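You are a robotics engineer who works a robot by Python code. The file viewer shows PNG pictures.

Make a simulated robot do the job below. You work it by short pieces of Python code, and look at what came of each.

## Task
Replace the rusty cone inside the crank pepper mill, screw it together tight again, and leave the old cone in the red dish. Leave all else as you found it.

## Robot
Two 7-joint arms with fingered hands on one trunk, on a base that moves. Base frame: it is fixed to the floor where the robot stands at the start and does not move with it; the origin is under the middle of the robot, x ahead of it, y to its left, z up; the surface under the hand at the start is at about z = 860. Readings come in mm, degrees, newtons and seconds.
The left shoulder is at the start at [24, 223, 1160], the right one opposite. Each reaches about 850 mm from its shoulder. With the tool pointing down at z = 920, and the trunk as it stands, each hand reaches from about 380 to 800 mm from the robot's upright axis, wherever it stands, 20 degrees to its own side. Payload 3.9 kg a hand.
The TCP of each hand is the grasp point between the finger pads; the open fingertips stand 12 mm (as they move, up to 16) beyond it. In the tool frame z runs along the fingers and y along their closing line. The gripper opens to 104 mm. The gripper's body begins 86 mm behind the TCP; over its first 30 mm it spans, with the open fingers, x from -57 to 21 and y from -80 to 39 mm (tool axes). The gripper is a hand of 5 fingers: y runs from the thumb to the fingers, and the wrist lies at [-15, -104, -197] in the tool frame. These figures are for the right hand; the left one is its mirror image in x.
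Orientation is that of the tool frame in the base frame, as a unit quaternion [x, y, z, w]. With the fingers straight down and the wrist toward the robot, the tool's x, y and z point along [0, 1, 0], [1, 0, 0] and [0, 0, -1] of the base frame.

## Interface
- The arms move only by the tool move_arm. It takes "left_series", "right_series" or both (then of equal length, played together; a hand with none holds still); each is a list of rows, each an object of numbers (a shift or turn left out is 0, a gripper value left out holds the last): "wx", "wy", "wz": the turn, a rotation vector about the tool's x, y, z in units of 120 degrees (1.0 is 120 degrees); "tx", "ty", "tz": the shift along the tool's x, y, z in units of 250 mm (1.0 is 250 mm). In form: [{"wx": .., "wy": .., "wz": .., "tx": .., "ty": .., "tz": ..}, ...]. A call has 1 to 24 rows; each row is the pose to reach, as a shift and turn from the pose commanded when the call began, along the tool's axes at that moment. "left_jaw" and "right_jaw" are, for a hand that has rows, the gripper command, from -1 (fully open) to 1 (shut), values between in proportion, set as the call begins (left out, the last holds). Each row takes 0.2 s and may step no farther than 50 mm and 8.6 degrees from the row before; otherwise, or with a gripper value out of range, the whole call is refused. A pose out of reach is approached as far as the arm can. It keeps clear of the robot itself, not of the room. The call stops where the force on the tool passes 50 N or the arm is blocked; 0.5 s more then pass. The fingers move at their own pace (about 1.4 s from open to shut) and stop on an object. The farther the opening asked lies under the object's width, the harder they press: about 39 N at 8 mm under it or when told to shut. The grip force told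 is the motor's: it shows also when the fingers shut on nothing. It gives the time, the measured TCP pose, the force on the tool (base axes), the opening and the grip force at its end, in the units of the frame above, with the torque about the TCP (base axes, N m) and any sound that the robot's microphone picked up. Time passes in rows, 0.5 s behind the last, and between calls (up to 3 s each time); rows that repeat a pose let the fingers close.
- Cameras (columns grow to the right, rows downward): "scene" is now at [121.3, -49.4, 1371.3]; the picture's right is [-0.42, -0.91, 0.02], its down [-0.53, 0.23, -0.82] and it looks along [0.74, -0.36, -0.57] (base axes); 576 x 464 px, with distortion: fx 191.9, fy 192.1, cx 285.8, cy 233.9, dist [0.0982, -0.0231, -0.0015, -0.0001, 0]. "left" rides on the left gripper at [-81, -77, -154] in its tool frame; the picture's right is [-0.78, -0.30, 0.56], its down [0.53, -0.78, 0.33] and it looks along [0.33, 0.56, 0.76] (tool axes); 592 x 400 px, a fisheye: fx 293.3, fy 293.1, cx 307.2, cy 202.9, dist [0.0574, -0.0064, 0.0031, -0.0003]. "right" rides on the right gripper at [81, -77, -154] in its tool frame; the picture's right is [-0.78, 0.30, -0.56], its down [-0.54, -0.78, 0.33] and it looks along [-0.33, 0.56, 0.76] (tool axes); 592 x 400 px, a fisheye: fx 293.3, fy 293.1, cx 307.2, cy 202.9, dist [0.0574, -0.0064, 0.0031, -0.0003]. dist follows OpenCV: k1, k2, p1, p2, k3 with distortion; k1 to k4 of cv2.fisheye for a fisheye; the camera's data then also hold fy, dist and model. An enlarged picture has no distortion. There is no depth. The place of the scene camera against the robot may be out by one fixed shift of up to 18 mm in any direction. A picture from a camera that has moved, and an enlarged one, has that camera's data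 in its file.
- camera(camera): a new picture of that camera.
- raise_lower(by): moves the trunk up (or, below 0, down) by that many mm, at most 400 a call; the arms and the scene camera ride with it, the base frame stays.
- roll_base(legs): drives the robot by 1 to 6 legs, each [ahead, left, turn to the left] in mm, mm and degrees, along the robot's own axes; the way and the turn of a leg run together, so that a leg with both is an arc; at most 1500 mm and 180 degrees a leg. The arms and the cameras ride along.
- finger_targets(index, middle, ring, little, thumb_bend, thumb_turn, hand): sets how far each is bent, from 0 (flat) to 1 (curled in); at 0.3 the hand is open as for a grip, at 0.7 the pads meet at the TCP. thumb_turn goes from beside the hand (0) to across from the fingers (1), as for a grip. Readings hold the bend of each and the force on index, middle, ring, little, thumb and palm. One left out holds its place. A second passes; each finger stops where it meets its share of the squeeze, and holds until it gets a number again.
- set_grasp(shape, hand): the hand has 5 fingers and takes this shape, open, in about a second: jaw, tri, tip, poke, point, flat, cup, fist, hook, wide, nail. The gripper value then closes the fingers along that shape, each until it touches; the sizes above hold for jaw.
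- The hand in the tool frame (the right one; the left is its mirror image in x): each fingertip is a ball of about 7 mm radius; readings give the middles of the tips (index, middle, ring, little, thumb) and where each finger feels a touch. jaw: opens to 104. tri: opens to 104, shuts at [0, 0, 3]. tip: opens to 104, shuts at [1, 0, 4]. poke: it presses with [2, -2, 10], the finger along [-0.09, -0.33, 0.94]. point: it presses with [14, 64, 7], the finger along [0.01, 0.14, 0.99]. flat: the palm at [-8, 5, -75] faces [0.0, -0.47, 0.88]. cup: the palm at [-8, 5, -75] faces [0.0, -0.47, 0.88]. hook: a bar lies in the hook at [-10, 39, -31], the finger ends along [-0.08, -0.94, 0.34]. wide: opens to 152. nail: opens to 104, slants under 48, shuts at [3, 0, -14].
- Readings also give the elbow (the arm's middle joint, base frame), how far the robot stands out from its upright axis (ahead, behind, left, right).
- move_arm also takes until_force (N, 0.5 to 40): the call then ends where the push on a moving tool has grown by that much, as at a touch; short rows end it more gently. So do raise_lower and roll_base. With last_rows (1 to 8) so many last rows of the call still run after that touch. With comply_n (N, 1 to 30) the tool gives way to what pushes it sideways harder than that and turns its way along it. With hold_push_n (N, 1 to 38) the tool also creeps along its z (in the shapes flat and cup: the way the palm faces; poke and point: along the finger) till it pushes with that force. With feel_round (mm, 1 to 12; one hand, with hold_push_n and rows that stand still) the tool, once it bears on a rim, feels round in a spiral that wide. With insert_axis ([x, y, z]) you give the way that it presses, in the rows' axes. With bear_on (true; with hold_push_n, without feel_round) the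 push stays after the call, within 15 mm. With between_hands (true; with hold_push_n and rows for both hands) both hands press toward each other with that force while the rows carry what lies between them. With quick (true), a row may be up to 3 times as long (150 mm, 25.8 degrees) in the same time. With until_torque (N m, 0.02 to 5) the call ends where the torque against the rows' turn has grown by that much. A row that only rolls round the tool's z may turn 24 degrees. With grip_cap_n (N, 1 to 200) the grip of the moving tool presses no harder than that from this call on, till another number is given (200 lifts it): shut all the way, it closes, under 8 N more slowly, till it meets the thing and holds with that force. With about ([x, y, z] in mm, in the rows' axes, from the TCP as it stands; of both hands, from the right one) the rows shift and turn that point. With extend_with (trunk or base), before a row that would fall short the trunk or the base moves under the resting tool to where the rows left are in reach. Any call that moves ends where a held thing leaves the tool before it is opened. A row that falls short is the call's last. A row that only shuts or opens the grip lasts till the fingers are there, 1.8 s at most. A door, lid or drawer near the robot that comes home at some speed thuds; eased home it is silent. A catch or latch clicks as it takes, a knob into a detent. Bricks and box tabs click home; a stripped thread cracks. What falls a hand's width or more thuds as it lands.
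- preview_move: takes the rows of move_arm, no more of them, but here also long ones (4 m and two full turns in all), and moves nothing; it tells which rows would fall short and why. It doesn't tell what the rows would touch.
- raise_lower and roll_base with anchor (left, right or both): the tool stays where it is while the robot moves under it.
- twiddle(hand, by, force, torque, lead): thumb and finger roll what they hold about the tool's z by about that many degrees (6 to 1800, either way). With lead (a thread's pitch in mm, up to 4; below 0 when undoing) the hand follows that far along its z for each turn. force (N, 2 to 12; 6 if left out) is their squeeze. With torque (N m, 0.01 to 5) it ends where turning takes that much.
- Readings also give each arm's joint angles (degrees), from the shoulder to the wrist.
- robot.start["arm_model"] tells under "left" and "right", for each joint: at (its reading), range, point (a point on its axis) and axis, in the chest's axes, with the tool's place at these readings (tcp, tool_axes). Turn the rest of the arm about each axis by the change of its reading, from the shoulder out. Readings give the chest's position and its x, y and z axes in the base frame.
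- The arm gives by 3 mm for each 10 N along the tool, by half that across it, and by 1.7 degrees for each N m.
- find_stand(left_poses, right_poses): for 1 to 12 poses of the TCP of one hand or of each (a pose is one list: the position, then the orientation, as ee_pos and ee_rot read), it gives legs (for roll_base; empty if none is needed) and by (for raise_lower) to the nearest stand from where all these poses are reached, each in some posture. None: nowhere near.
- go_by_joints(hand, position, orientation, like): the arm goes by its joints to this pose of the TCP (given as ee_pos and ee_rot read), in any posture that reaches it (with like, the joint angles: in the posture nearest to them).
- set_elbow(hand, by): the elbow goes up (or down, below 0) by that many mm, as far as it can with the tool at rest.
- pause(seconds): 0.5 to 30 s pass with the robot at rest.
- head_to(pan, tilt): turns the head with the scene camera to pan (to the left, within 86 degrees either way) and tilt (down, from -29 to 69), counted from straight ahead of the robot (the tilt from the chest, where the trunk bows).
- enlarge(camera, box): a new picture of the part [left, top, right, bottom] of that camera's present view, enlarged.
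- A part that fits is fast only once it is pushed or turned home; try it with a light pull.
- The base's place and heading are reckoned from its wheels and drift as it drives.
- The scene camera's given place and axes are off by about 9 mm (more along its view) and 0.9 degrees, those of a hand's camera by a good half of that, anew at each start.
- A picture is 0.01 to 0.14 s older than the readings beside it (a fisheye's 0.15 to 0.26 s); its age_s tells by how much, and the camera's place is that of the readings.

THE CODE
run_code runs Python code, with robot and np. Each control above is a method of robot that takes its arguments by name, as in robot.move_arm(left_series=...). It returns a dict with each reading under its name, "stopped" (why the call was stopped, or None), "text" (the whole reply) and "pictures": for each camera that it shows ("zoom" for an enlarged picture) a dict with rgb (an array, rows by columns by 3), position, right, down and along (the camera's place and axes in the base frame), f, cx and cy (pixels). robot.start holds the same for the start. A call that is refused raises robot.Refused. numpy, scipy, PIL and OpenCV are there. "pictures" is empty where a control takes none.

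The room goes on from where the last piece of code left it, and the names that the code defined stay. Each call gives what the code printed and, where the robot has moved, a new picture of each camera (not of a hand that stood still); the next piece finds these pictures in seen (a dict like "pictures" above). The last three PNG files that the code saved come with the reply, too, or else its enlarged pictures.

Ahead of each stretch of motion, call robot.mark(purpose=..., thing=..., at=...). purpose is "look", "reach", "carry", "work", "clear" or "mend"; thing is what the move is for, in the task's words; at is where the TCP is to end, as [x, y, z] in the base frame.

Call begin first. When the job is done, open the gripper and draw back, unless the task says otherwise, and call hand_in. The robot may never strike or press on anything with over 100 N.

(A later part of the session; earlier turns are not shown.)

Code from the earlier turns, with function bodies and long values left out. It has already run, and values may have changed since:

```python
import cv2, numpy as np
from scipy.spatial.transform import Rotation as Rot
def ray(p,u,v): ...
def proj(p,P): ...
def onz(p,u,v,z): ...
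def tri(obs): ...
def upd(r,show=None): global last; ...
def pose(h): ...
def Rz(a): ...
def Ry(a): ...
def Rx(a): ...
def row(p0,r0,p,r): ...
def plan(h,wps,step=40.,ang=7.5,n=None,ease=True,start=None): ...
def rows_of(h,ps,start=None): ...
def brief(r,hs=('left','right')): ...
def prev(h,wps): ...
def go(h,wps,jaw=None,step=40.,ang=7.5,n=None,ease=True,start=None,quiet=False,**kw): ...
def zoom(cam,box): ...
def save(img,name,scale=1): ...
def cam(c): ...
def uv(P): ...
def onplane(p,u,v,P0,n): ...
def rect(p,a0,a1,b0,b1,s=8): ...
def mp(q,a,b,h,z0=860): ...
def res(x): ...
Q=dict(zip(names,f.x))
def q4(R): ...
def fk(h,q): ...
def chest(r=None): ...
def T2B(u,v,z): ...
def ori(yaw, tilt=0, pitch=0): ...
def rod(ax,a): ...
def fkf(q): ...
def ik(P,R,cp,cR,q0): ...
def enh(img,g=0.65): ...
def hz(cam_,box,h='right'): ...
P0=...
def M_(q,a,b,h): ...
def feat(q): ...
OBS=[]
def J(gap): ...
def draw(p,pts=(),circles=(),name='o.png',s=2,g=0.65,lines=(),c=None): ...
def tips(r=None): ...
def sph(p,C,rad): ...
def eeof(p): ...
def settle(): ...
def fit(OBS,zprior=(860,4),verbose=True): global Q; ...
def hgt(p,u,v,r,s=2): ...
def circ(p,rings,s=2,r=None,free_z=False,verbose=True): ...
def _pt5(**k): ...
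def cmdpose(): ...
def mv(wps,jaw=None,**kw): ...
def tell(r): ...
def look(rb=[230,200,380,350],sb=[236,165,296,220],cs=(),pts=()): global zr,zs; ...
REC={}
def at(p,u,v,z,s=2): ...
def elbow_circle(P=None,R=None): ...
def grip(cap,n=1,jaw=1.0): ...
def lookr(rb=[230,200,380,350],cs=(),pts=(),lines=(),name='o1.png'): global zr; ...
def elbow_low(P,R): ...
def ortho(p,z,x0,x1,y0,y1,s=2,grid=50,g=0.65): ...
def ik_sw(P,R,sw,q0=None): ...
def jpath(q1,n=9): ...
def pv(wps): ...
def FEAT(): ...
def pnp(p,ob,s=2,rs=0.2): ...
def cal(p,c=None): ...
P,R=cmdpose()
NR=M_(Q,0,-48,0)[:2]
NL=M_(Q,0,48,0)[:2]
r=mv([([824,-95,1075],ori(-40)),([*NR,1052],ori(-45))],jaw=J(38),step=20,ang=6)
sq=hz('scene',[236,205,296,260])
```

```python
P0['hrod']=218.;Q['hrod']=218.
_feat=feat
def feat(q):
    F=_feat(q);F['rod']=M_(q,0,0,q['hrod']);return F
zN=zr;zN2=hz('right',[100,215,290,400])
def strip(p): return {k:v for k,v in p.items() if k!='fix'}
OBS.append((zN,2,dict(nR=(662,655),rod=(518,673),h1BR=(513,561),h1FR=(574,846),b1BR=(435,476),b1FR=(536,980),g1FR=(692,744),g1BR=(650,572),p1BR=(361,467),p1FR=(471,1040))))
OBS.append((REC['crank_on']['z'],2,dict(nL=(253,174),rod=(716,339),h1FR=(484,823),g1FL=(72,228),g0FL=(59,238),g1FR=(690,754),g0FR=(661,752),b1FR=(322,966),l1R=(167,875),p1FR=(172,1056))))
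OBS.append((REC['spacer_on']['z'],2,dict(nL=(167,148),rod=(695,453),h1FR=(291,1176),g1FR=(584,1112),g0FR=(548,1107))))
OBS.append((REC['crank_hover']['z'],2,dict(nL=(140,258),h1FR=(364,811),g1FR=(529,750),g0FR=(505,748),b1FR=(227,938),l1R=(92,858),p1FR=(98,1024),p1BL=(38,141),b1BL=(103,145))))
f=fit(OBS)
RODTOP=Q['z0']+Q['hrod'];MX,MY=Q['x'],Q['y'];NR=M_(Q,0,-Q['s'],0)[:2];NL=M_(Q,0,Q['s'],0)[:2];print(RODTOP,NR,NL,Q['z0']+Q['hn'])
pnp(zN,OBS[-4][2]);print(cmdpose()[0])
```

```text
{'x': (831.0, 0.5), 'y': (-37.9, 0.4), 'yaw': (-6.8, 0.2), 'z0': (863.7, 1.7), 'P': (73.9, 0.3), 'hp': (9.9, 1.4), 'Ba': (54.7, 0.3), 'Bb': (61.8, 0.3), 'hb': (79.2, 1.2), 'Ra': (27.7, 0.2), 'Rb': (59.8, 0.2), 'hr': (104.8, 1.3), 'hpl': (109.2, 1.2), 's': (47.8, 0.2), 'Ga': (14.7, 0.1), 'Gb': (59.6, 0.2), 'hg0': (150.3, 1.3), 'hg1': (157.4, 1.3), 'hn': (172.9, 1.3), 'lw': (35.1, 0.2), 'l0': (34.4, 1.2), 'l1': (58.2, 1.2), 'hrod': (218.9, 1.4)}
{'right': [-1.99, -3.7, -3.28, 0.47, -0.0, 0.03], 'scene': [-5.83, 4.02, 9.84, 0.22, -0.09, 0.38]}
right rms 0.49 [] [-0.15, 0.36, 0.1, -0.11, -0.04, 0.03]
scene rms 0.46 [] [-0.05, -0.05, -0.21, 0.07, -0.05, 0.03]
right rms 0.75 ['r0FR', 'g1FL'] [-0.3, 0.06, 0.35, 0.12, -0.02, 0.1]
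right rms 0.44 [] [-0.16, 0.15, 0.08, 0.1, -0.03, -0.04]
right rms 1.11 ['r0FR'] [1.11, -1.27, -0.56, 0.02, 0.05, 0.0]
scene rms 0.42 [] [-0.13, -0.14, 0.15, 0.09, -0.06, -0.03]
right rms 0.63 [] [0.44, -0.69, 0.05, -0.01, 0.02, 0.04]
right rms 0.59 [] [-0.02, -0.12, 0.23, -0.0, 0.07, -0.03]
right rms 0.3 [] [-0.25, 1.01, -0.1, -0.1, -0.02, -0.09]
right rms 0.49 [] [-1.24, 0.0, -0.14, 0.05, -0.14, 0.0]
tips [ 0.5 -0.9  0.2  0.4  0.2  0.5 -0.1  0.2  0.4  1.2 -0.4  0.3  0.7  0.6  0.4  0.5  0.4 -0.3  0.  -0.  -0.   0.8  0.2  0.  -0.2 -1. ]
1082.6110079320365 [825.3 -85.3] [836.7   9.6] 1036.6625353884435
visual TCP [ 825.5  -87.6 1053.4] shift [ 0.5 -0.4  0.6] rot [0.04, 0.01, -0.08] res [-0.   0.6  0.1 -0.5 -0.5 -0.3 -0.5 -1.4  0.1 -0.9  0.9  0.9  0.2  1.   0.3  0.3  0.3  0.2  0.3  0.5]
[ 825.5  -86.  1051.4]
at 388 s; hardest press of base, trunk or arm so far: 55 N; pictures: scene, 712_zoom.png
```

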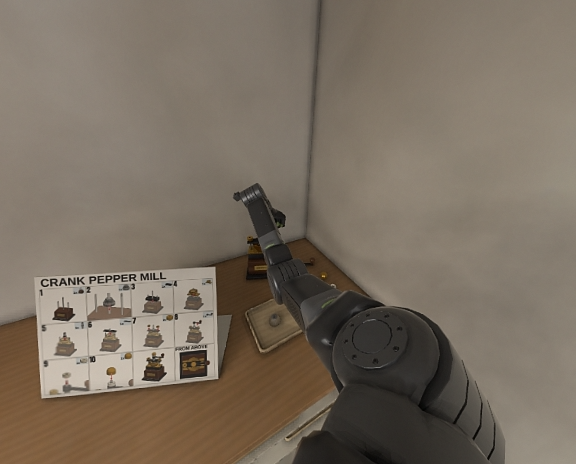

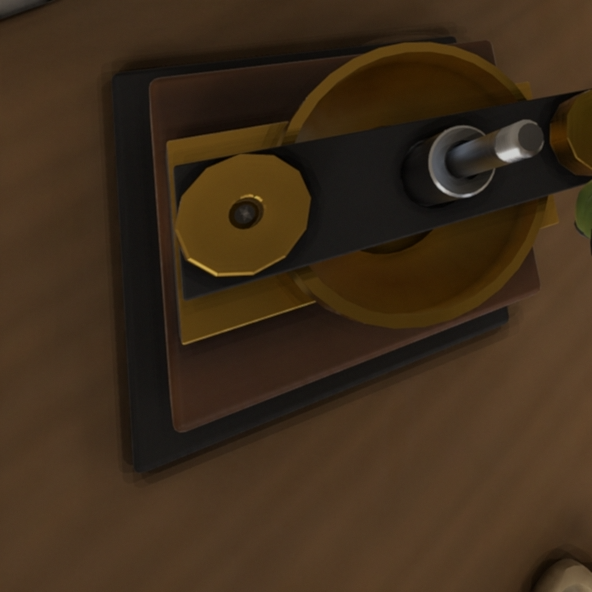

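```python
r=mv([([825.3,-84.8,1033.3],ori(-45))],jaw=J(34),step=9)
robot.mark(purpose='work',thing='right thumb nut of the pepper mill',at=[825.3,-85,1034])
r=grip(16)
lookr([230,200,380,350],name='o0.png');znut0=zr
def turn(P,a0,a1,tilt=0,dz=0,per=15.,still=0,jaw=None,end=0,start=None,**kw):
    st=start or cmdpose();n=int(np.ceil(abs(a1-a0)/(per if tilt==0 else min(per,8.4))));P=np.array(P,float)
    ps=[st]*still+[(P+[0,0,dz*i/n],ori(a0+(a1-a0)*i/n,tilt)) for i in range(1,n+1)];ps+=[ps[-1]]*end
    rows=rows_of('right',ps,st)
    a=dict(right_series=rows)
    if jaw is not None: a['right_jaw']=jaw
    r=upd(robot.move_arm(**a,**kw));R=Rot.from_quat(r['right_ee_rot']).as_matrix()
    print('t',r['time'],'yaw',round(np.degrees(np.arctan2(R[1,1],R[0,1])),1),'pos',r['right_ee_pos'],'F',r['right_ft_force'],'T',r['right_wrist_torque'],'gap',r['right_finger_gap'],'ff',r['right_finger forces'],'|',(r['stopped'] or '')[:70],[l for l in r['text'].split('\n') if 'sound' in l or 'heard' in l or 'leant' in l or 'short' in l])
    return r,ps[-1]
P=[825.3,-84.8,1033.3]
for a in (-45,-41,-37,-33):
    r,_=turn(P,a,a+4,per=2,grip_cap_n=16)
lookr([230,200,380,350])
```

```text
t 389.5 stopped: None
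right pos [826.4, -83.3, 1032.4] y [0.709, -0.705, -0.002] z [-0.001, 0.002, -1.0] F [0.1, -0.8, 0.0] T [0.0, 0.01, 0.0] gap 30.7 grip 0.1 ff [0.1, 0.0, 0.0, 0.0, 0.0, 0.0]
   joints [49.3, 33.4, 20.0, 60.1, -26.0, -94.6, 49.7] elbow [466.0, -85.3, 1112.9]
   settled [ 825.   -85.6 1032.4] elbow uv [ 421. -218. 1113.] tips [-0.3, 24.1, 3.8] [0.3, -25.1, 3.6]
    ["right joints allow a turn about the tool's z of: [30.0, -110.0]", 'hardest press of base, trunk or arm so far: 55 N', 'stops so far: 1']
t 390.9 stopped: None
right pos [826.3, -84.3, 1032.8] y [0.709, -0.705, 0.001] z [-0.001, -0.003, -1.0] F [0.6, -0.7, 0.8] T [-0.03, -0.03, -0.01] gap 17.3 grip 15.7 ff [15.6, 0.1, 0.0, 0.0, 14.2, 0.0]
   joints [49.3, 33.4, 20.0, 60.2, -26.1, -94.6, 49.7] elbow [467.4, -84.3, 1110.2]
   settled [ 826.2  -85.2 1033.5] tips [1.9, 18.7, 4.6] [1.1, -17.2, 3.4]
    ["right joints allow a turn about the tool's z of: [30.0, -110.0]", 'hardest press of base, trunk or arm so far: 55 N', 'stops so far: 1']
    touch [[1.0, 13.8, 4.5], None, None, None, [-0.2, -11.9, 2.9]] tips [[1.9, 18.7, 4.6], [-9.0, -3.3, -52.6], [-24.7, -6.5, -60.8], [-36.3, -6.7, -66.0], [1.1, -17.2, 3.4]]
t 392.0 yaw -41.0 pos [825.7, -85.1, 1032.3] F [2.4, -0.1, -0.4] T [-0.02, -0.01, -0.02] gap 18.8 ff [14.2, 0.0, 0.0, 0.0, 13.5, 0.1] |  []
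t 392.9 yaw -36.9 pos [825.8, -85.0, 1032.0] F [3.1, 0.8, 0.8] T [-0.03, -0.05, -0.04] gap 18.7 ff [15.3, 0.0, 0.0, 0.1, 14.0, 0.0] |  []
t 393.5 yaw -33.0 pos [825.3, -85.4, 1032.4] F [3.1, 2.1, 0.0] T [-0.03, -0.06, 0.01] gap 18.5 ff [15.7, 0.1, 0.1, 0.1, 14.2, 0.0] |  []
t 394.1 yaw -29.2 pos [825.6, -84.8, 1032.4] F [2.6, 2.1, -0.2] T [-0.01, -0.04, 0.03] gap 17.8 ff [14.9, 0.0, 0.0, 0.0, 14.4, 0.1] |  []
at 394 s; hardest press of base, trunk or arm so far: 55 N; pictures: scene, right, o0.png, o1.png
```

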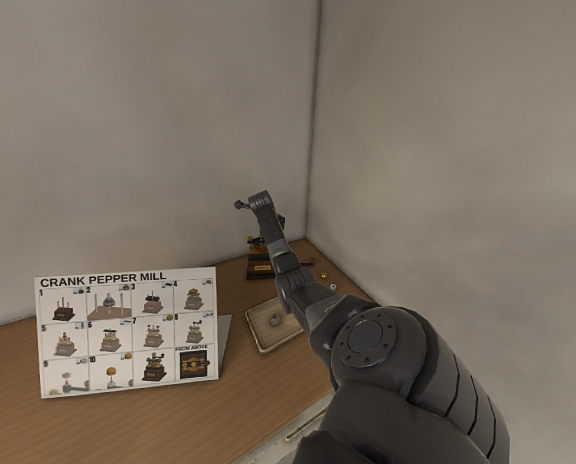

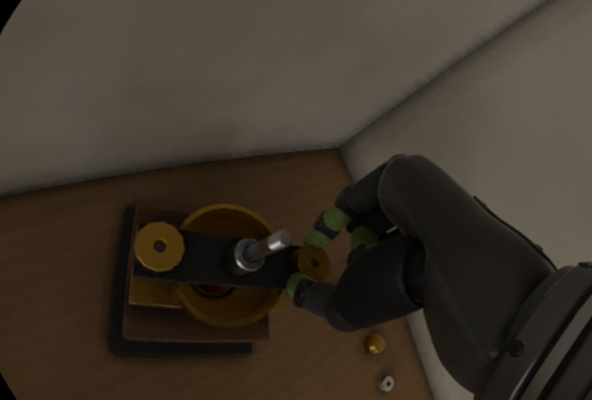

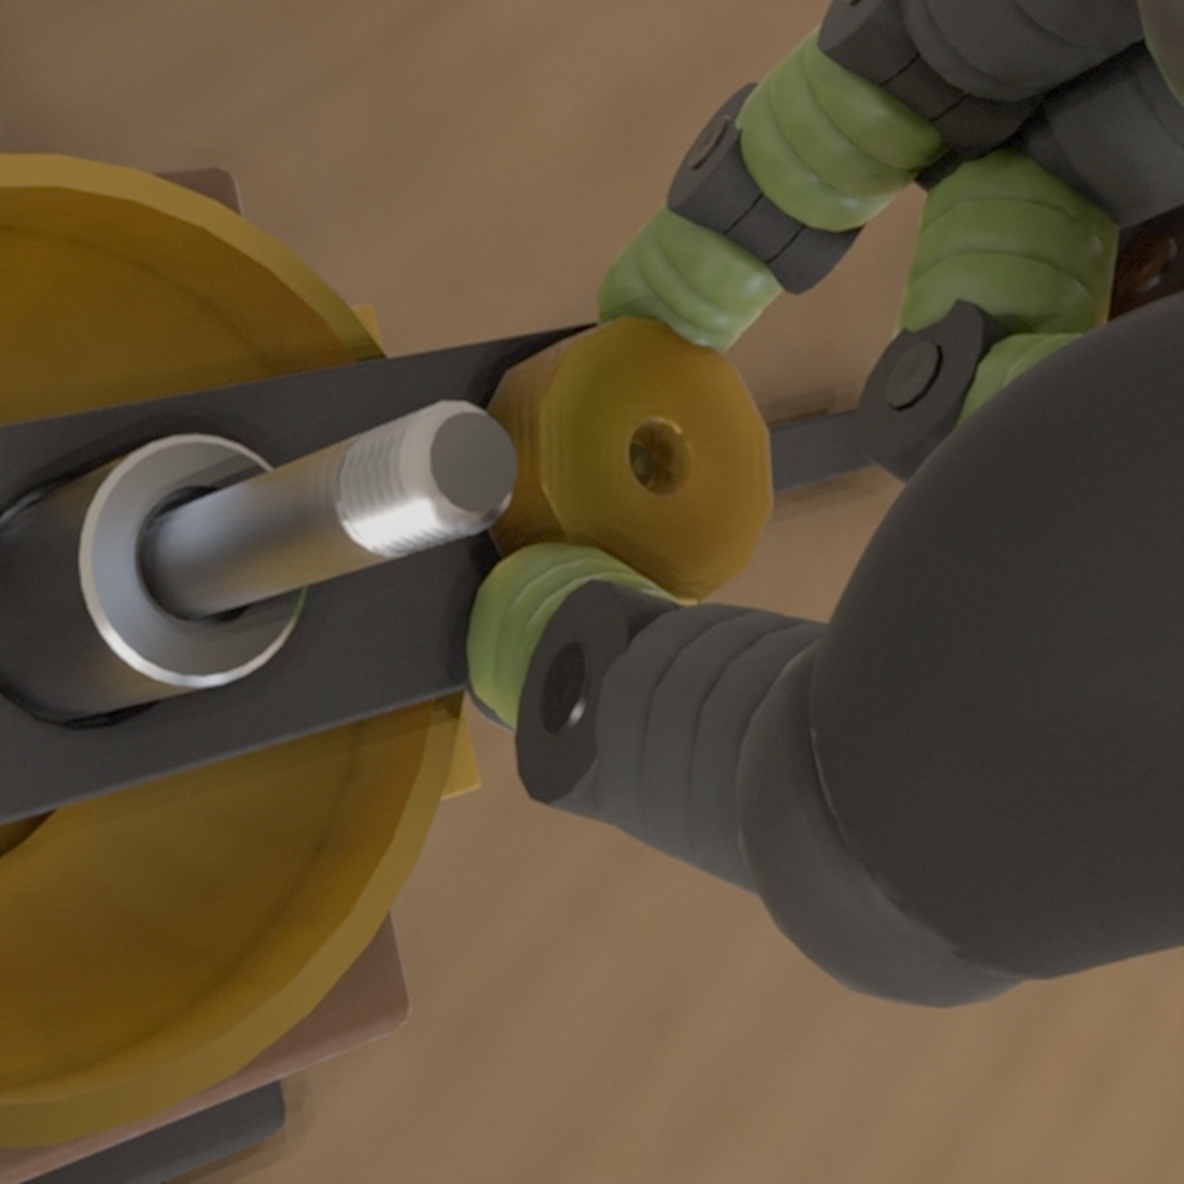

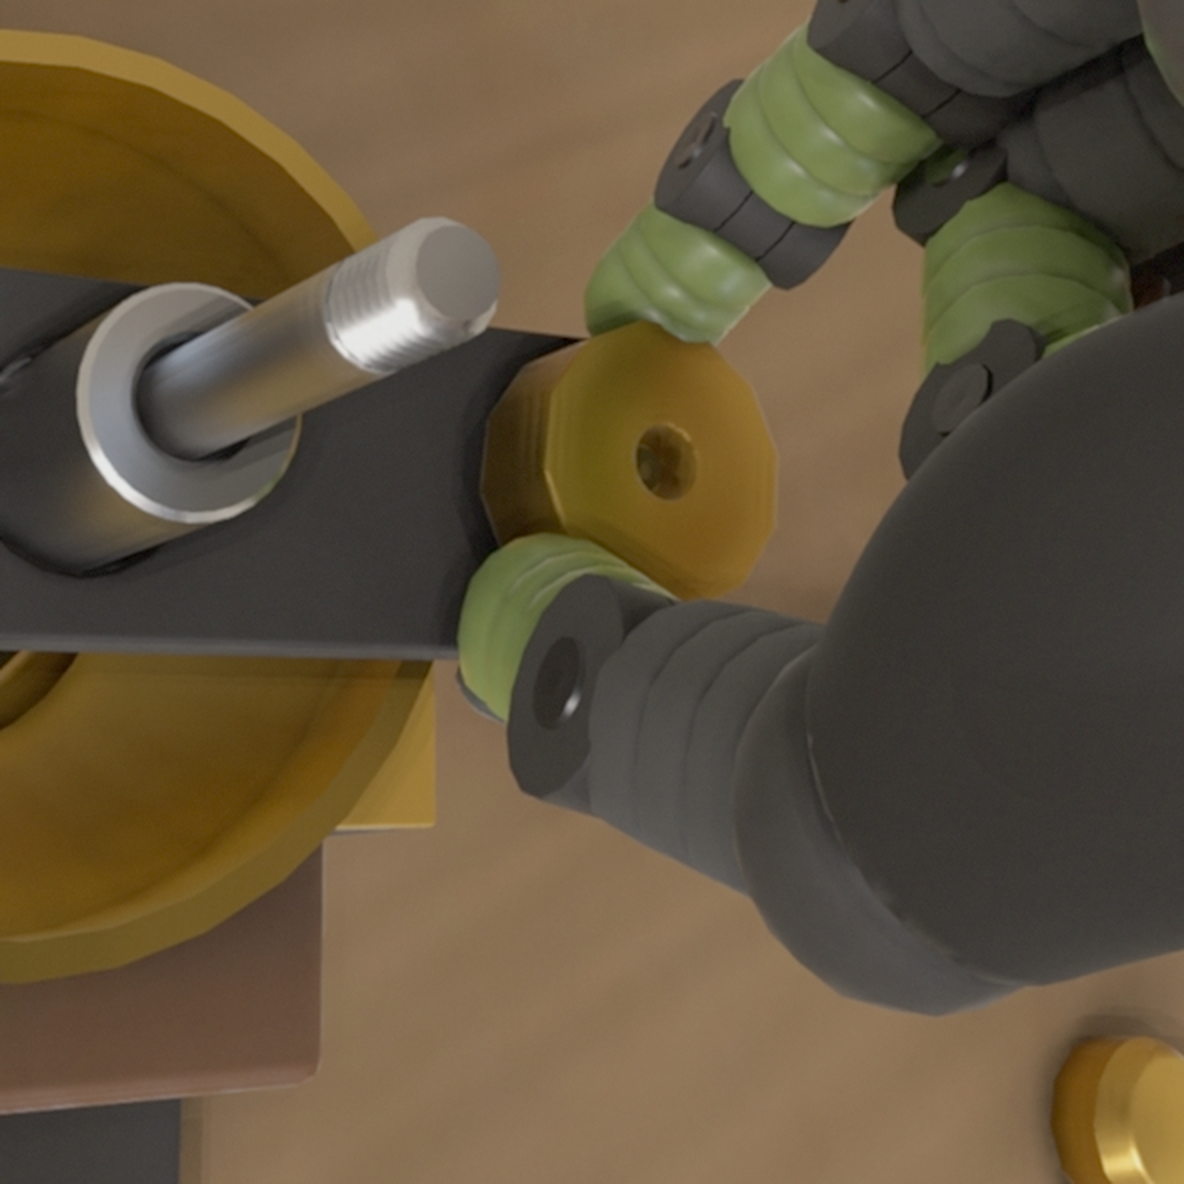

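```python
print('nut top centre',at(znut0,660,456,1036.4),eeof(znut0)[0],at(zr,666,461,1036.4),eeof(zr)[0])
def undo_strokes(C,z,n,a0,a1,tilt=0,pitch=1.0,first=None,gap=34,cap=8,pull=2.5,holding=False):
    """n strokes; begins open (or holding) at a0 (or first); ends holding at a1"""
    st=cmdpose()
    for i in range(n):
        s=a0 if (i or first is None) else first
        rise=pitch*(a1-s)/360
        r,st=turn([*C,z],s,a1,tilt,dz=rise+pull,still=0 if (holding and i==0) else 1,jaw=1.0,end=2,grip_cap_n=cap,start=st);z+=rise
        if r['stopped'] or r['right_ft_force'][2]>-1.0: print('CHECK');return z,'check'
        if i<n-1:
            r,st=turn([*C,z+pull],a1,a0,tilt,dz=-pull,per=20,still=1,jaw=J(gap),start=st)
            if r['stopped']: return z,'stop'
    return z,'on'
def back(C,z,a0,a1,tilt=0,gap=34,pull=2.5):
    return turn([*C,z+pull],a1,a0,tilt,dz=-pull,per=20,still=1,jaw=J(gap))
CR=[825.0,-85.6]
zc,s=undo_strokes(CR,1033.3,2,-45,40,first=-29,holding=True)
lookr([230,200,380,350]);sq=hz('scene',[246,215,290,255]);draw(sq,name='o2.png',g=0.8)
```

```text
nut top centre [ 825.8  -85.6 1036.4] [ 826.2  -85.2 1033.5] [ 826.   -84.2 1036.4] [ 827.   -83.8 1032.5]
t 395.5 yaw 39.8 pos [823.8, -84.3, 1033.9] F [-0.3, 1.0, -2.0] T [0.0, 0.0, -0.04] gap 18.2 ff [8.2, 0.1, 0.1, 0.1, 8.3, 0.0] |  []
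t 398.2 yaw -44.8 pos [824.5, -86.6, 1033.2] F [-0.3, 0.5, 0.3] T [0.02, -0.01, 0.0] gap 33.3 ff [0.0, 0.1, 0.1, 0.0, 0.1, 0.0] |  []
t 400.9 yaw 40.1 pos [825.6, -86.0, 1035.7] F [0.5, -1.1, -3.0] T [-0.02, 0.02, 0.01] gap 21.1 ff [5.8, 0.0, 0.0, 0.1, 7.5, 0.0] |  []
at 401 s; hardest press of base, trunk or arm so far: 55 N; pictures: scene, right, o1.png, o2.png
```

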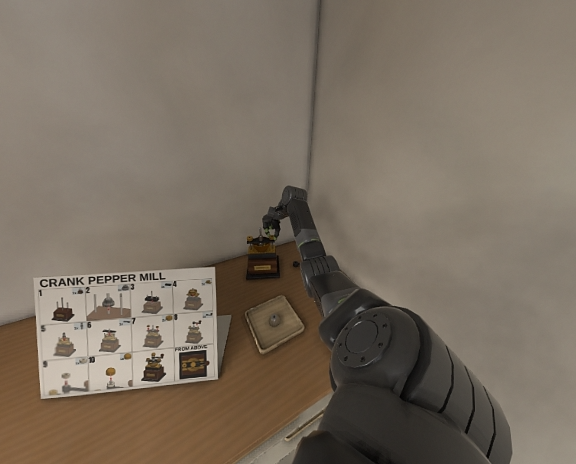

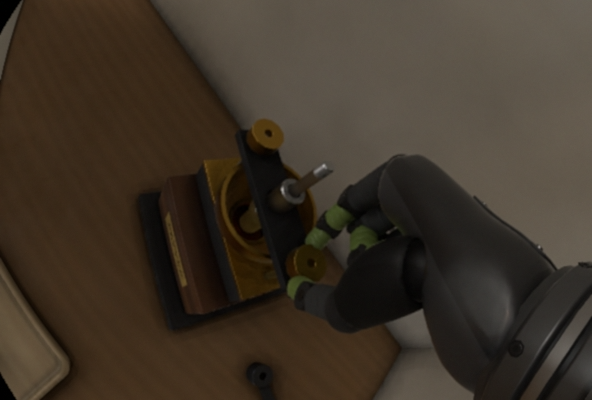

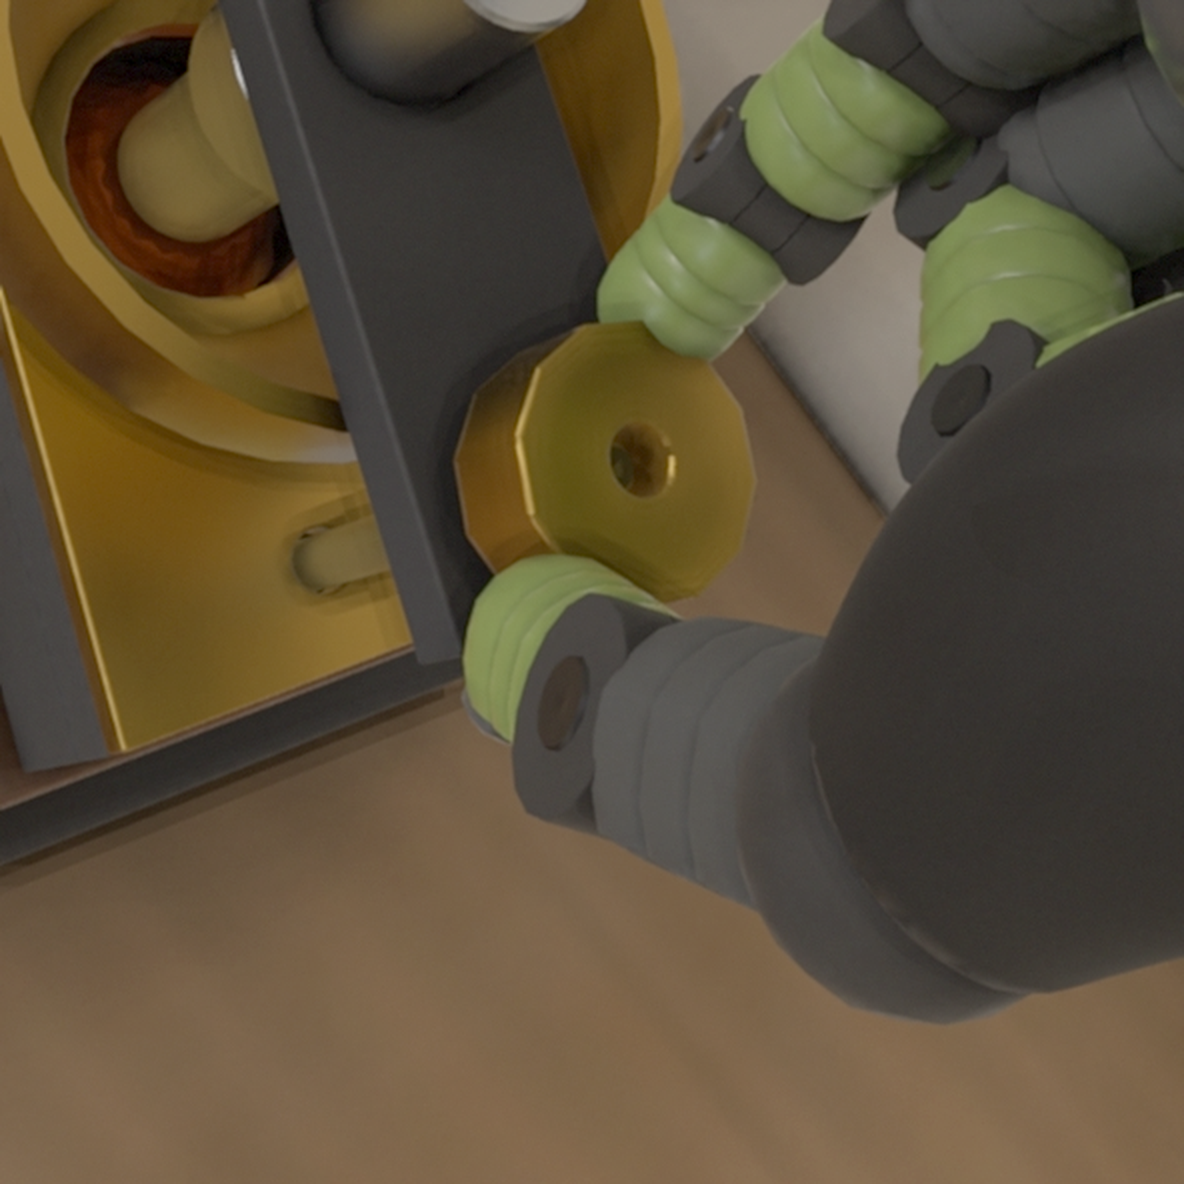

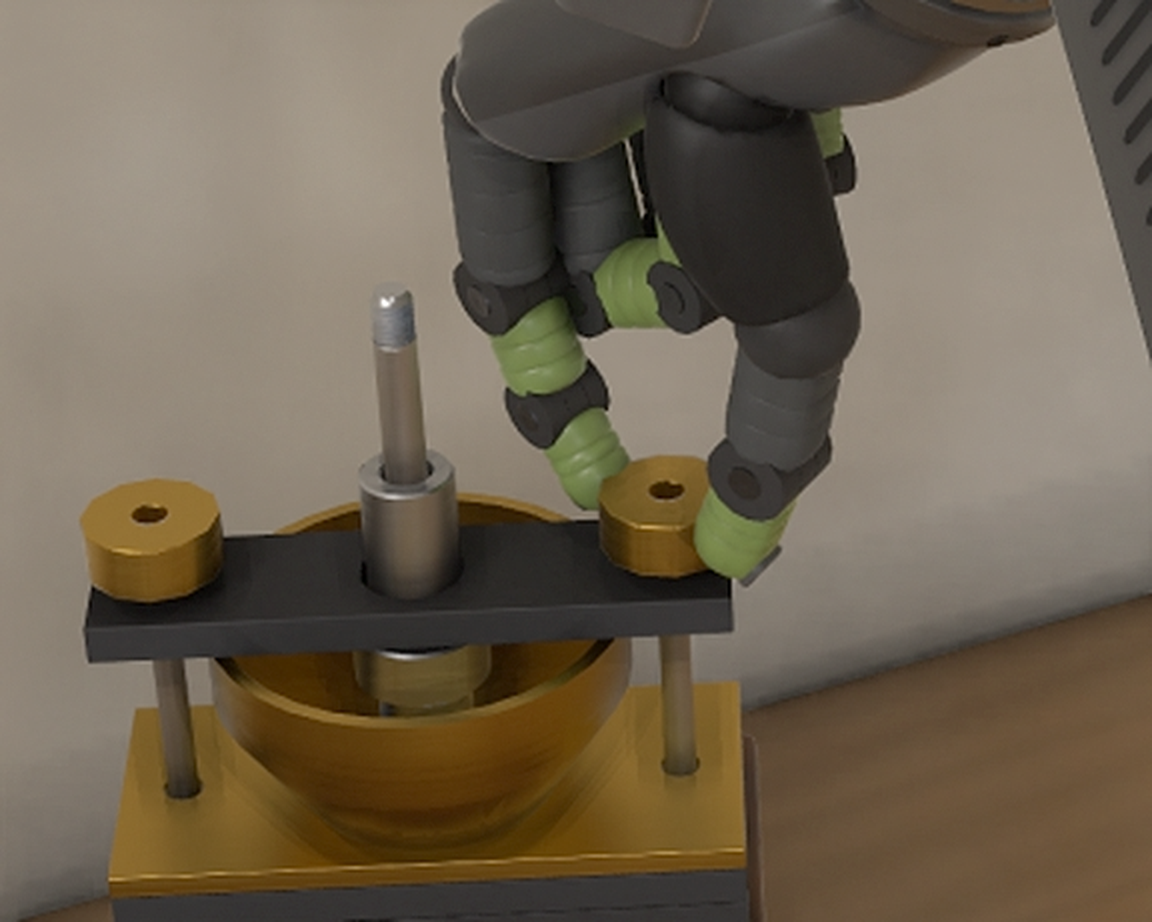

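```python
sq0=sq;TURNS={'R':170}
back(CR,zc,-45,40)
zc,s=undo_strokes(CR,zc,8,-45,40);print(zc,s)
sq=hz('scene',[246,215,290,255])
save(enh(np.concatenate([sq0['rgb'][200:340,30:400],sq['rgb'][200:340,30:400]],0),0.8),'o2.png',3)
```

```text
t 403.5 yaw -45.2 pos [824.6, -85.3, 1033.6] F [0.2, 0.2, 0.6] T [-0.01, 0.0, 0.02] gap 33.0 ff [0.0, 0.0, 0.0, 0.0, 0.0, 0.0] |  []
t 406.4 yaw 39.8 pos [825.3, -86.2, 1035.4] F [0.3, -2.7, -3.4] T [-0.03, -0.02, 0.01] gap 17.2 ff [7.7, 0.1, 0.0, 0.0, 7.9, 0.1] |  []
t 409.6 yaw -45.1 pos [824.8, -85.4, 1034.7] F [-1.0, 0.5, 1.7] T [-0.01, -0.02, 0.0] gap 34.8 ff [0.0, 0.1, 0.0, 0.0, 0.1, 0.0] |  []
t 412.5 yaw 40.2 pos [825.7, -87.0, 1035.9] F [-0.4, -1.7, -4.1] T [-0.02, 0.03, -0.04] gap 22.6 ff [5.8, 0.0, 0.0, 0.0, 6.5, 0.0] |  []
t 415.3 yaw -45.1 pos [824.9, -85.4, 1034.6] F [0.0, -0.1, 0.1] T [0.01, -0.01, 0.0] gap 33.7 ff [0.0, 0.1, 0.1, 0.0, 0.0, 0.0] |  []
t 418.4 yaw 39.9 pos [824.8, -85.1, 1035.8] F [-1.7, -0.5, -1.1] T [0.03, 0.0, -0.01] gap 21.2 ff [2.5, 0.0, 0.0, 0.1, 3.4, 0.1] |  []
t 421.0 yaw -45.2 pos [825.3, -86.4, 1034.8] F [0.1, 0.0, 0.9] T [0.01, -0.03, 0.03] gap 32.8 ff [0.0, 0.0, 0.1, 0.1, 0.0, 0.0] |  []
t 423.6 yaw 40.4 pos [824.9, -86.2, 1036.0] F [1.6, -3.0, -4.0] T [0.04, -0.01, -0.03] gap 18.4 ff [7.7, 0.0, 0.1, 0.0, 7.0, 0.0] |  []
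t 427.0 yaw -45.1 pos [824.1, -85.6, 1034.7] F [-1.0, 0.8, -0.9] T [0.01, 0.0, -0.06] gap 33.4 ff [0.0, 0.0, 0.0, 0.1, 0.0, 0.0] |  []
t 429.8 yaw 40.4 pos [825.9, -87.3, 1034.7] F [3.9, -2.2, -3.2] T [0.02, -0.04, -0.03] gap 19.7 ff [7.4, 0.1, 0.0, 0.0, 5.8, 0.1] |  []
t 433.0 yaw -45.1 pos [825.1, -86.6, 1034.5] F [0.0, 0.3, 0.0] T [-0.02, 0.0, 0.02] gap 31.6 ff [0.0, 0.0, 0.0, 0.0, 0.0, 0.1] |  []
t 435.5 yaw 40.2 pos [824.9, -86.0, 1036.7] F [2.0, -1.4, -4.3] T [0.01, 0.0, -0.01] gap 17.4 ff [7.8, 0.0, 0.0, 0.1, 7.7, 0.0] |  []
t 439.6 yaw -45.2 pos [824.5, -84.9, 1035.0] F [1.1, 0.2, 0.6] T [0.01, 0.01, 0.03] gap 34.2 ff [0.0, 0.0, 0.0, 0.0, 0.0, 0.0] |  []
t 442.1 yaw 40.1 pos [824.4, -86.1, 1036.4] F [-1.2, -1.1, -2.2] T [0.0, -0.02, -0.05] gap 21.4 ff [5.5, 0.0, 0.1, 0.0, 8.2, 0.0] |  []
t 444.7 yaw -45.2 pos [824.2, -85.7, 1036.1] F [-1.5, -0.5, 0.6] T [0.0, -0.02, -0.03] gap 34.8 ff [0.0, 0.0, 0.1, 0.1, 0.1, 0.0] |  []
t 447.6 yaw 40.1 pos [824.9, -86.0, 1036.7] F [3.0, -1.7, -2.6] T [-0.01, 0.01, -0.04] gap 20.6 ff [6.8, 0.0, 0.0, 0.0, 5.4, 0.0] |  []
1035.6166666666663 on
at 448 s; hardest press of base, trunk or arm so far: 55 N; pictures: scene, o2.png
```

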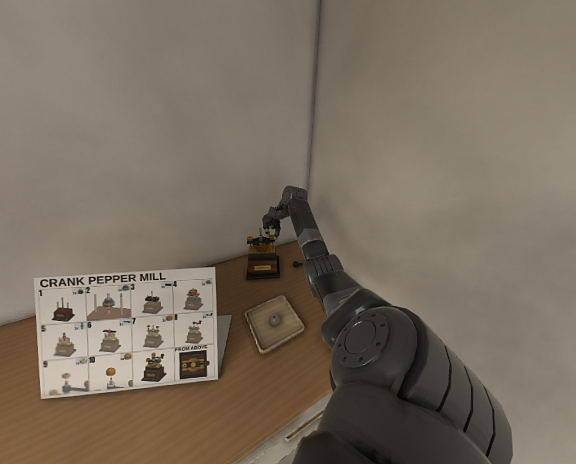

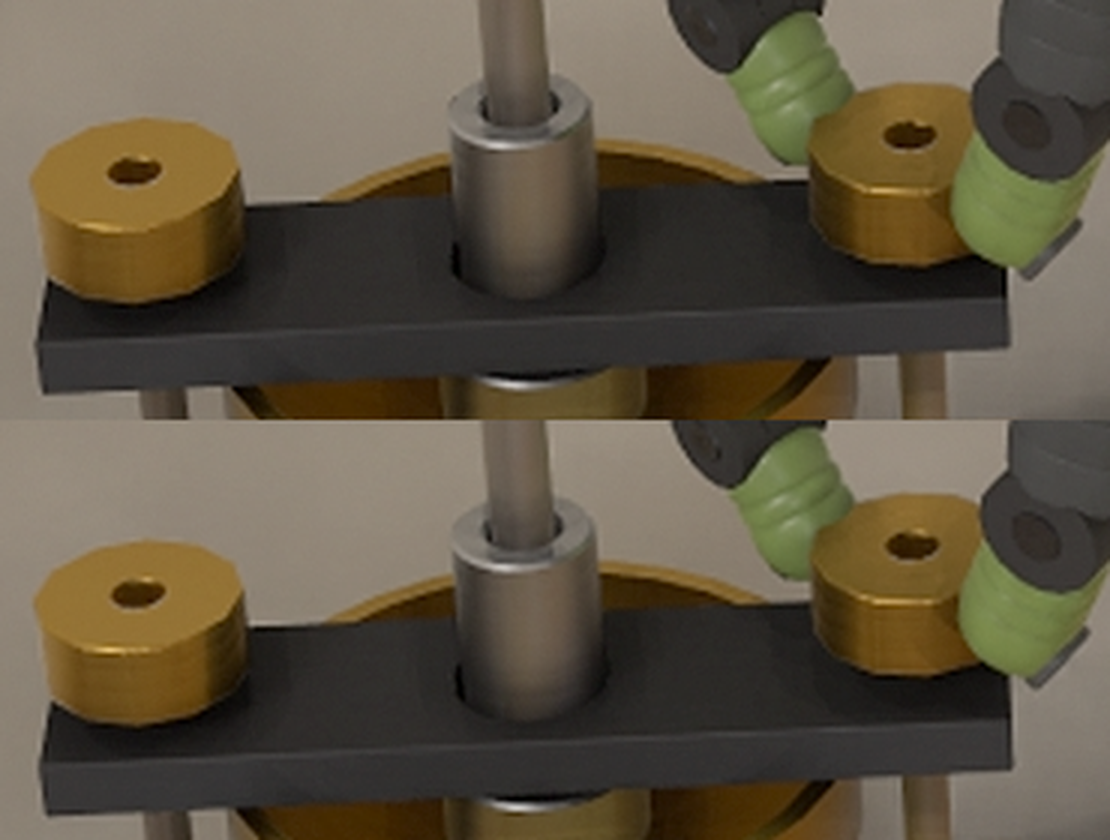

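```python
TURNS['R']+=680
back(CR,zc,-45,40)
z0_=zc;zc,s=undo_strokes(CR,zc,16,-45,40,cap=9);print(zc,s);TURNS['R']+=(zc-z0_)*360
lookr([230,200,380,350]);sq=hz('scene',[246,215,290,255]);draw(sq,name='o2.png',g=0.8)
```

```text
t 450.6 yaw -45.3 pos [824.5, -85.3, 1036.0] F [-0.1, 0.7, -1.4] T [0.01, 0.04, 0.01] gap 34.3 ff [0.0, 0.1, 0.0, 0.0, 0.0, 0.0] |  []
t 453.4 yaw 39.9 pos [824.9, -86.6, 1037.7] F [0.9, 0.9, -3.9] T [-0.02, -0.04, -0.01] gap 18.7 ff [9.0, 0.1, 0.1, 0.0, 8.2, 0.1] |  []
t 456.8 yaw -44.9 pos [825.7, -85.2, 1037.0] F [0.3, 0.3, -0.4] T [-0.01, -0.03, -0.01] gap 33.8 ff [0.1, 0.0, 0.0, 0.0, 0.0, 0.0] |  []
t 459.6 yaw 40.1 pos [825.0, -87.1, 1037.7] F [0.0, -2.6, -4.0] T [-0.02, 0.02, 0.01] gap 22.1 ff [7.4, 0.1, 0.0, 0.0, 8.3, 0.0] |  []
t 462.6 yaw -45.2 pos [824.1, -85.7, 1036.5] F [0.2, -0.8, 0.2] T [0.0, 0.01, 0.03] gap 33.6 ff [0.0, 0.0, 0.1, 0.0, 0.0, 0.1] |  []
t 465.1 yaw 39.9 pos [824.1, -86.2, 1038.3] F [0.9, -2.4, -3.6] T [-0.01, -0.01, -0.06] gap 20.5 ff [6.4, 0.0, 0.1, 0.0, 7.6, 0.1] |  []
t 467.6 yaw -45.0 pos [824.6, -85.8, 1036.3] F [-0.9, -0.3, 1.9] T [0.0, -0.03, 0.0] gap 33.7 ff [0.0, 0.1, 0.1, 0.0, 0.1, 0.1] |  []
t 470.3 yaw 39.9 pos [827.1, -86.1, 1038.9] F [1.3, -2.4, -2.4] T [0.02, -0.02, -0.03] gap 18.6 ff [8.2, 0.0, 0.0, 0.0, 8.5, 0.0] |  []
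t 472.9 yaw -45.2 pos [824.5, -85.3, 1037.7] F [0.2, -0.5, 0.4] T [-0.01, 0.0, -0.02] gap 35.6 ff [0.1, 0.0, 0.1, 0.1, 0.0, 0.0] |  []
t 475.8 yaw 39.9 pos [825.6, -87.3, 1038.5] F [-1.1, -2.2, -3.4] T [0.02, 0.02, 0.01] gap 23.4 ff [6.4, 0.0, 0.1, 0.0, 7.7, 0.0] |  []
t 478.3 yaw -45.1 pos [823.9, -85.1, 1037.4] F [0.3, 0.1, 0.2] T [0.02, -0.01, -0.05] gap 35.0 ff [0.0, 0.0, 0.0, 0.1, 0.1, 0.0] |  []
t 480.7 yaw 40.0 pos [824.5, -86.0, 1038.3] F [-0.4, -1.1, -3.4] T [-0.04, -0.03, -0.05] gap 22.5 ff [5.6, 0.0, 0.0, 0.0, 7.7, 0.1] |  []
t 483.3 yaw -45.3 pos [825.1, -85.7, 1036.9] F [0.0, -0.7, -0.4] T [0.0, 0.0, 0.04] gap 33.9 ff [0.0, 0.0, 0.0, 0.1, 0.0, 0.0] |  []
t 485.8 yaw 40.0 pos [824.3, -86.8, 1038.4] F [-0.2, -2.9, -5.3] T [-0.03, 0.03, 0.0] gap 21.1 ff [6.4, 0.0, 0.0, 0.0, 8.2, 0.1] |  []
t 489.1 yaw -45.1 pos [823.8, -86.2, 1037.5] F [0.1, 0.1, 0.9] T [0.01, -0.01, -0.02] gap 34.3 ff [0.0, 0.0, 0.1, 0.0, 0.0, 0.0] |  []
t 491.9 yaw 40.1 pos [824.4, -84.9, 1039.4] F [0.8, -1.0, -1.1] T [0.03, 0.01, 0.02] gap 22.1 ff [7.5, 0.0, 0.1, 0.1, 8.4, 0.0] |  []
t 494.6 yaw -45.0 pos [826.6, -86.2, 1038.2] F [0.8, -0.1, -0.1] T [-0.01, 0.0, 0.01] gap 34.5 ff [0.1, 0.0, 0.0, 0.0, 0.0, 0.0] |  []
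t 497.1 yaw 39.9 pos [825.0, -84.3, 1041.0] F [0.5, 0.4, 0.2] T [-0.01, 0.01, 0.0] gap 20.4 ff [7.4, 0.0, 0.1, 0.0, 7.7, 0.0] |  []
CHECK
1037.741666666666 check
at 497 s; hardest press of base, trunk or arm so far: 55 N; pictures: scene, right, o1.png, o2.png
```

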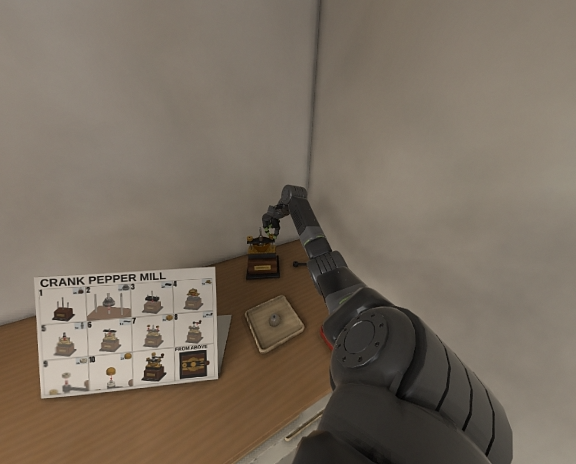

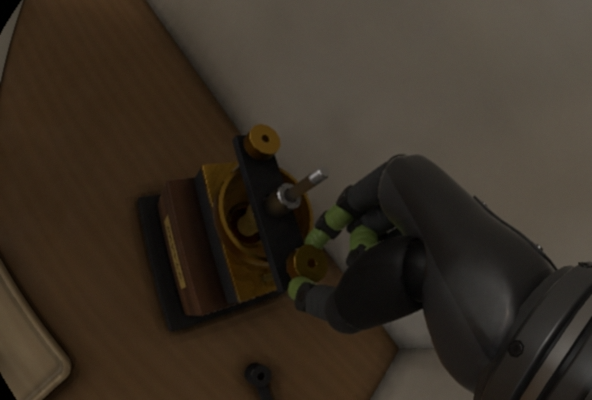

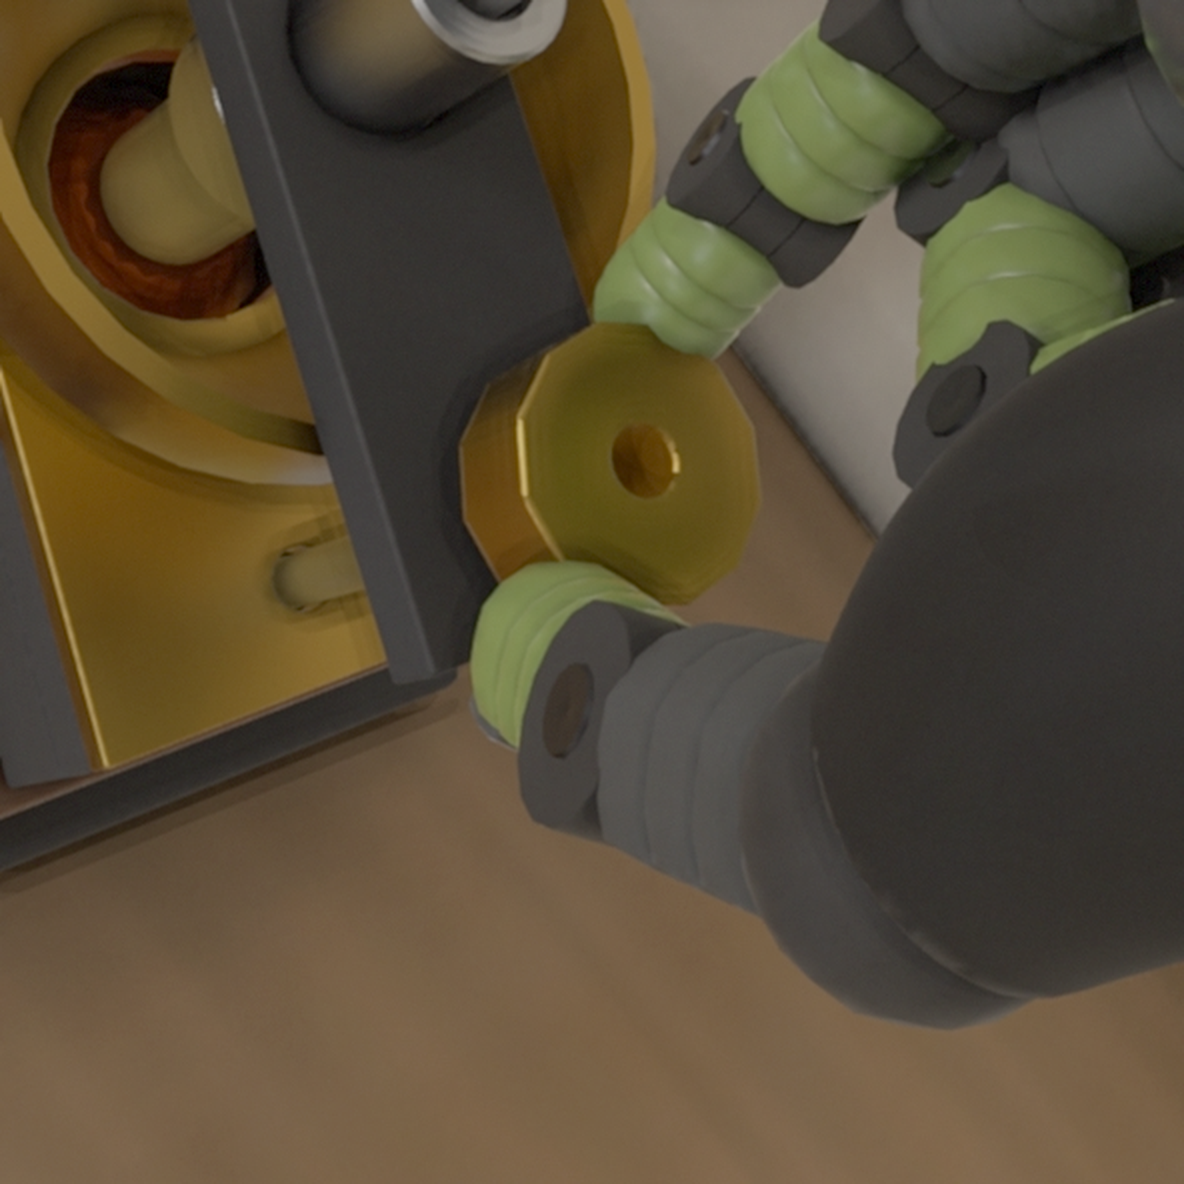

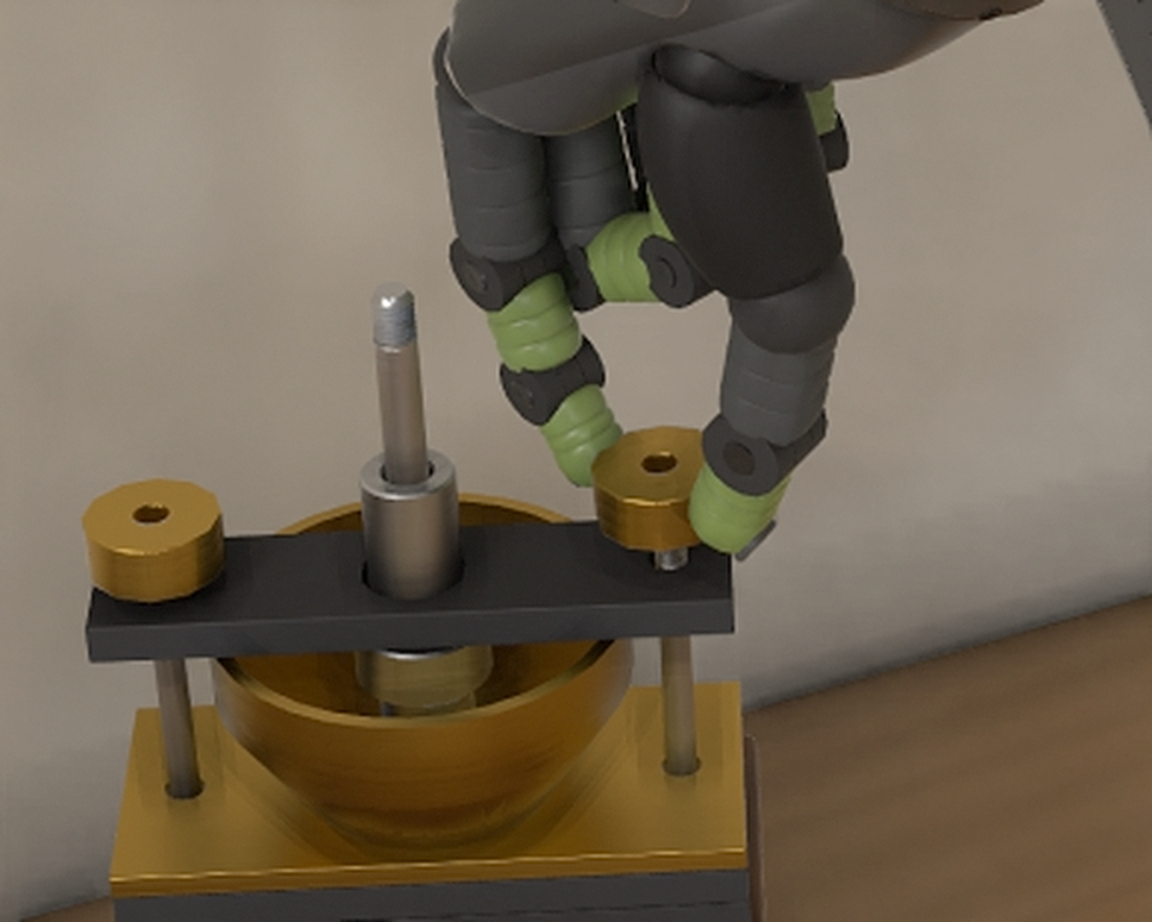

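```python
REC['nutR_off']=dict(cmd=cmdpose(),z=zr)
robot.mark(purpose='carry',thing='right thumb nut of the pepper mill',at=[687,-74,876])
P,R=cmdpose()
r=mv([(P+[0,0,16],R)],step=5,until_force=4,grip_cap_n=8)
lookr([230,200,380,350]);sq=hz('scene',[256,215,292,247]);draw(sq,name='o2.png',g=0.8)
```

```text
t 498.5 stopped: None
right pos [825.3, -85.9, 1054.3] y [0.768, 0.641, -0.001] z [-0.002, 0.001, -1.0] F [-0.2, -0.9, -0.3] T [-0.03, -0.04, -0.03] gap 20.4 grip 7.7 ff [6.9, 0.0, 0.1, 0.0, 6.9, 0.0]
   joints [39.4, 51.9, 21.2, 59.1, 41.1, -84.5, -28.5] elbow [468.4, -194.7, 1134.6]
   settled [ 825.5  -86.2 1054.3] elbow uv [ 391. -323. 1135.] tips [0.3, 17.4, 4.2] [1.1, -17.5, 2.6]
    ["right joints allow a turn about the tool's z of: [120.0, -30.0]", 'hardest press of base, trunk or arm so far: 55 N', 'stops so far: 1']
at 499 s; hardest press of base, trunk or arm so far: 55 N; pictures: scene, right, o1.png, o2.png
```

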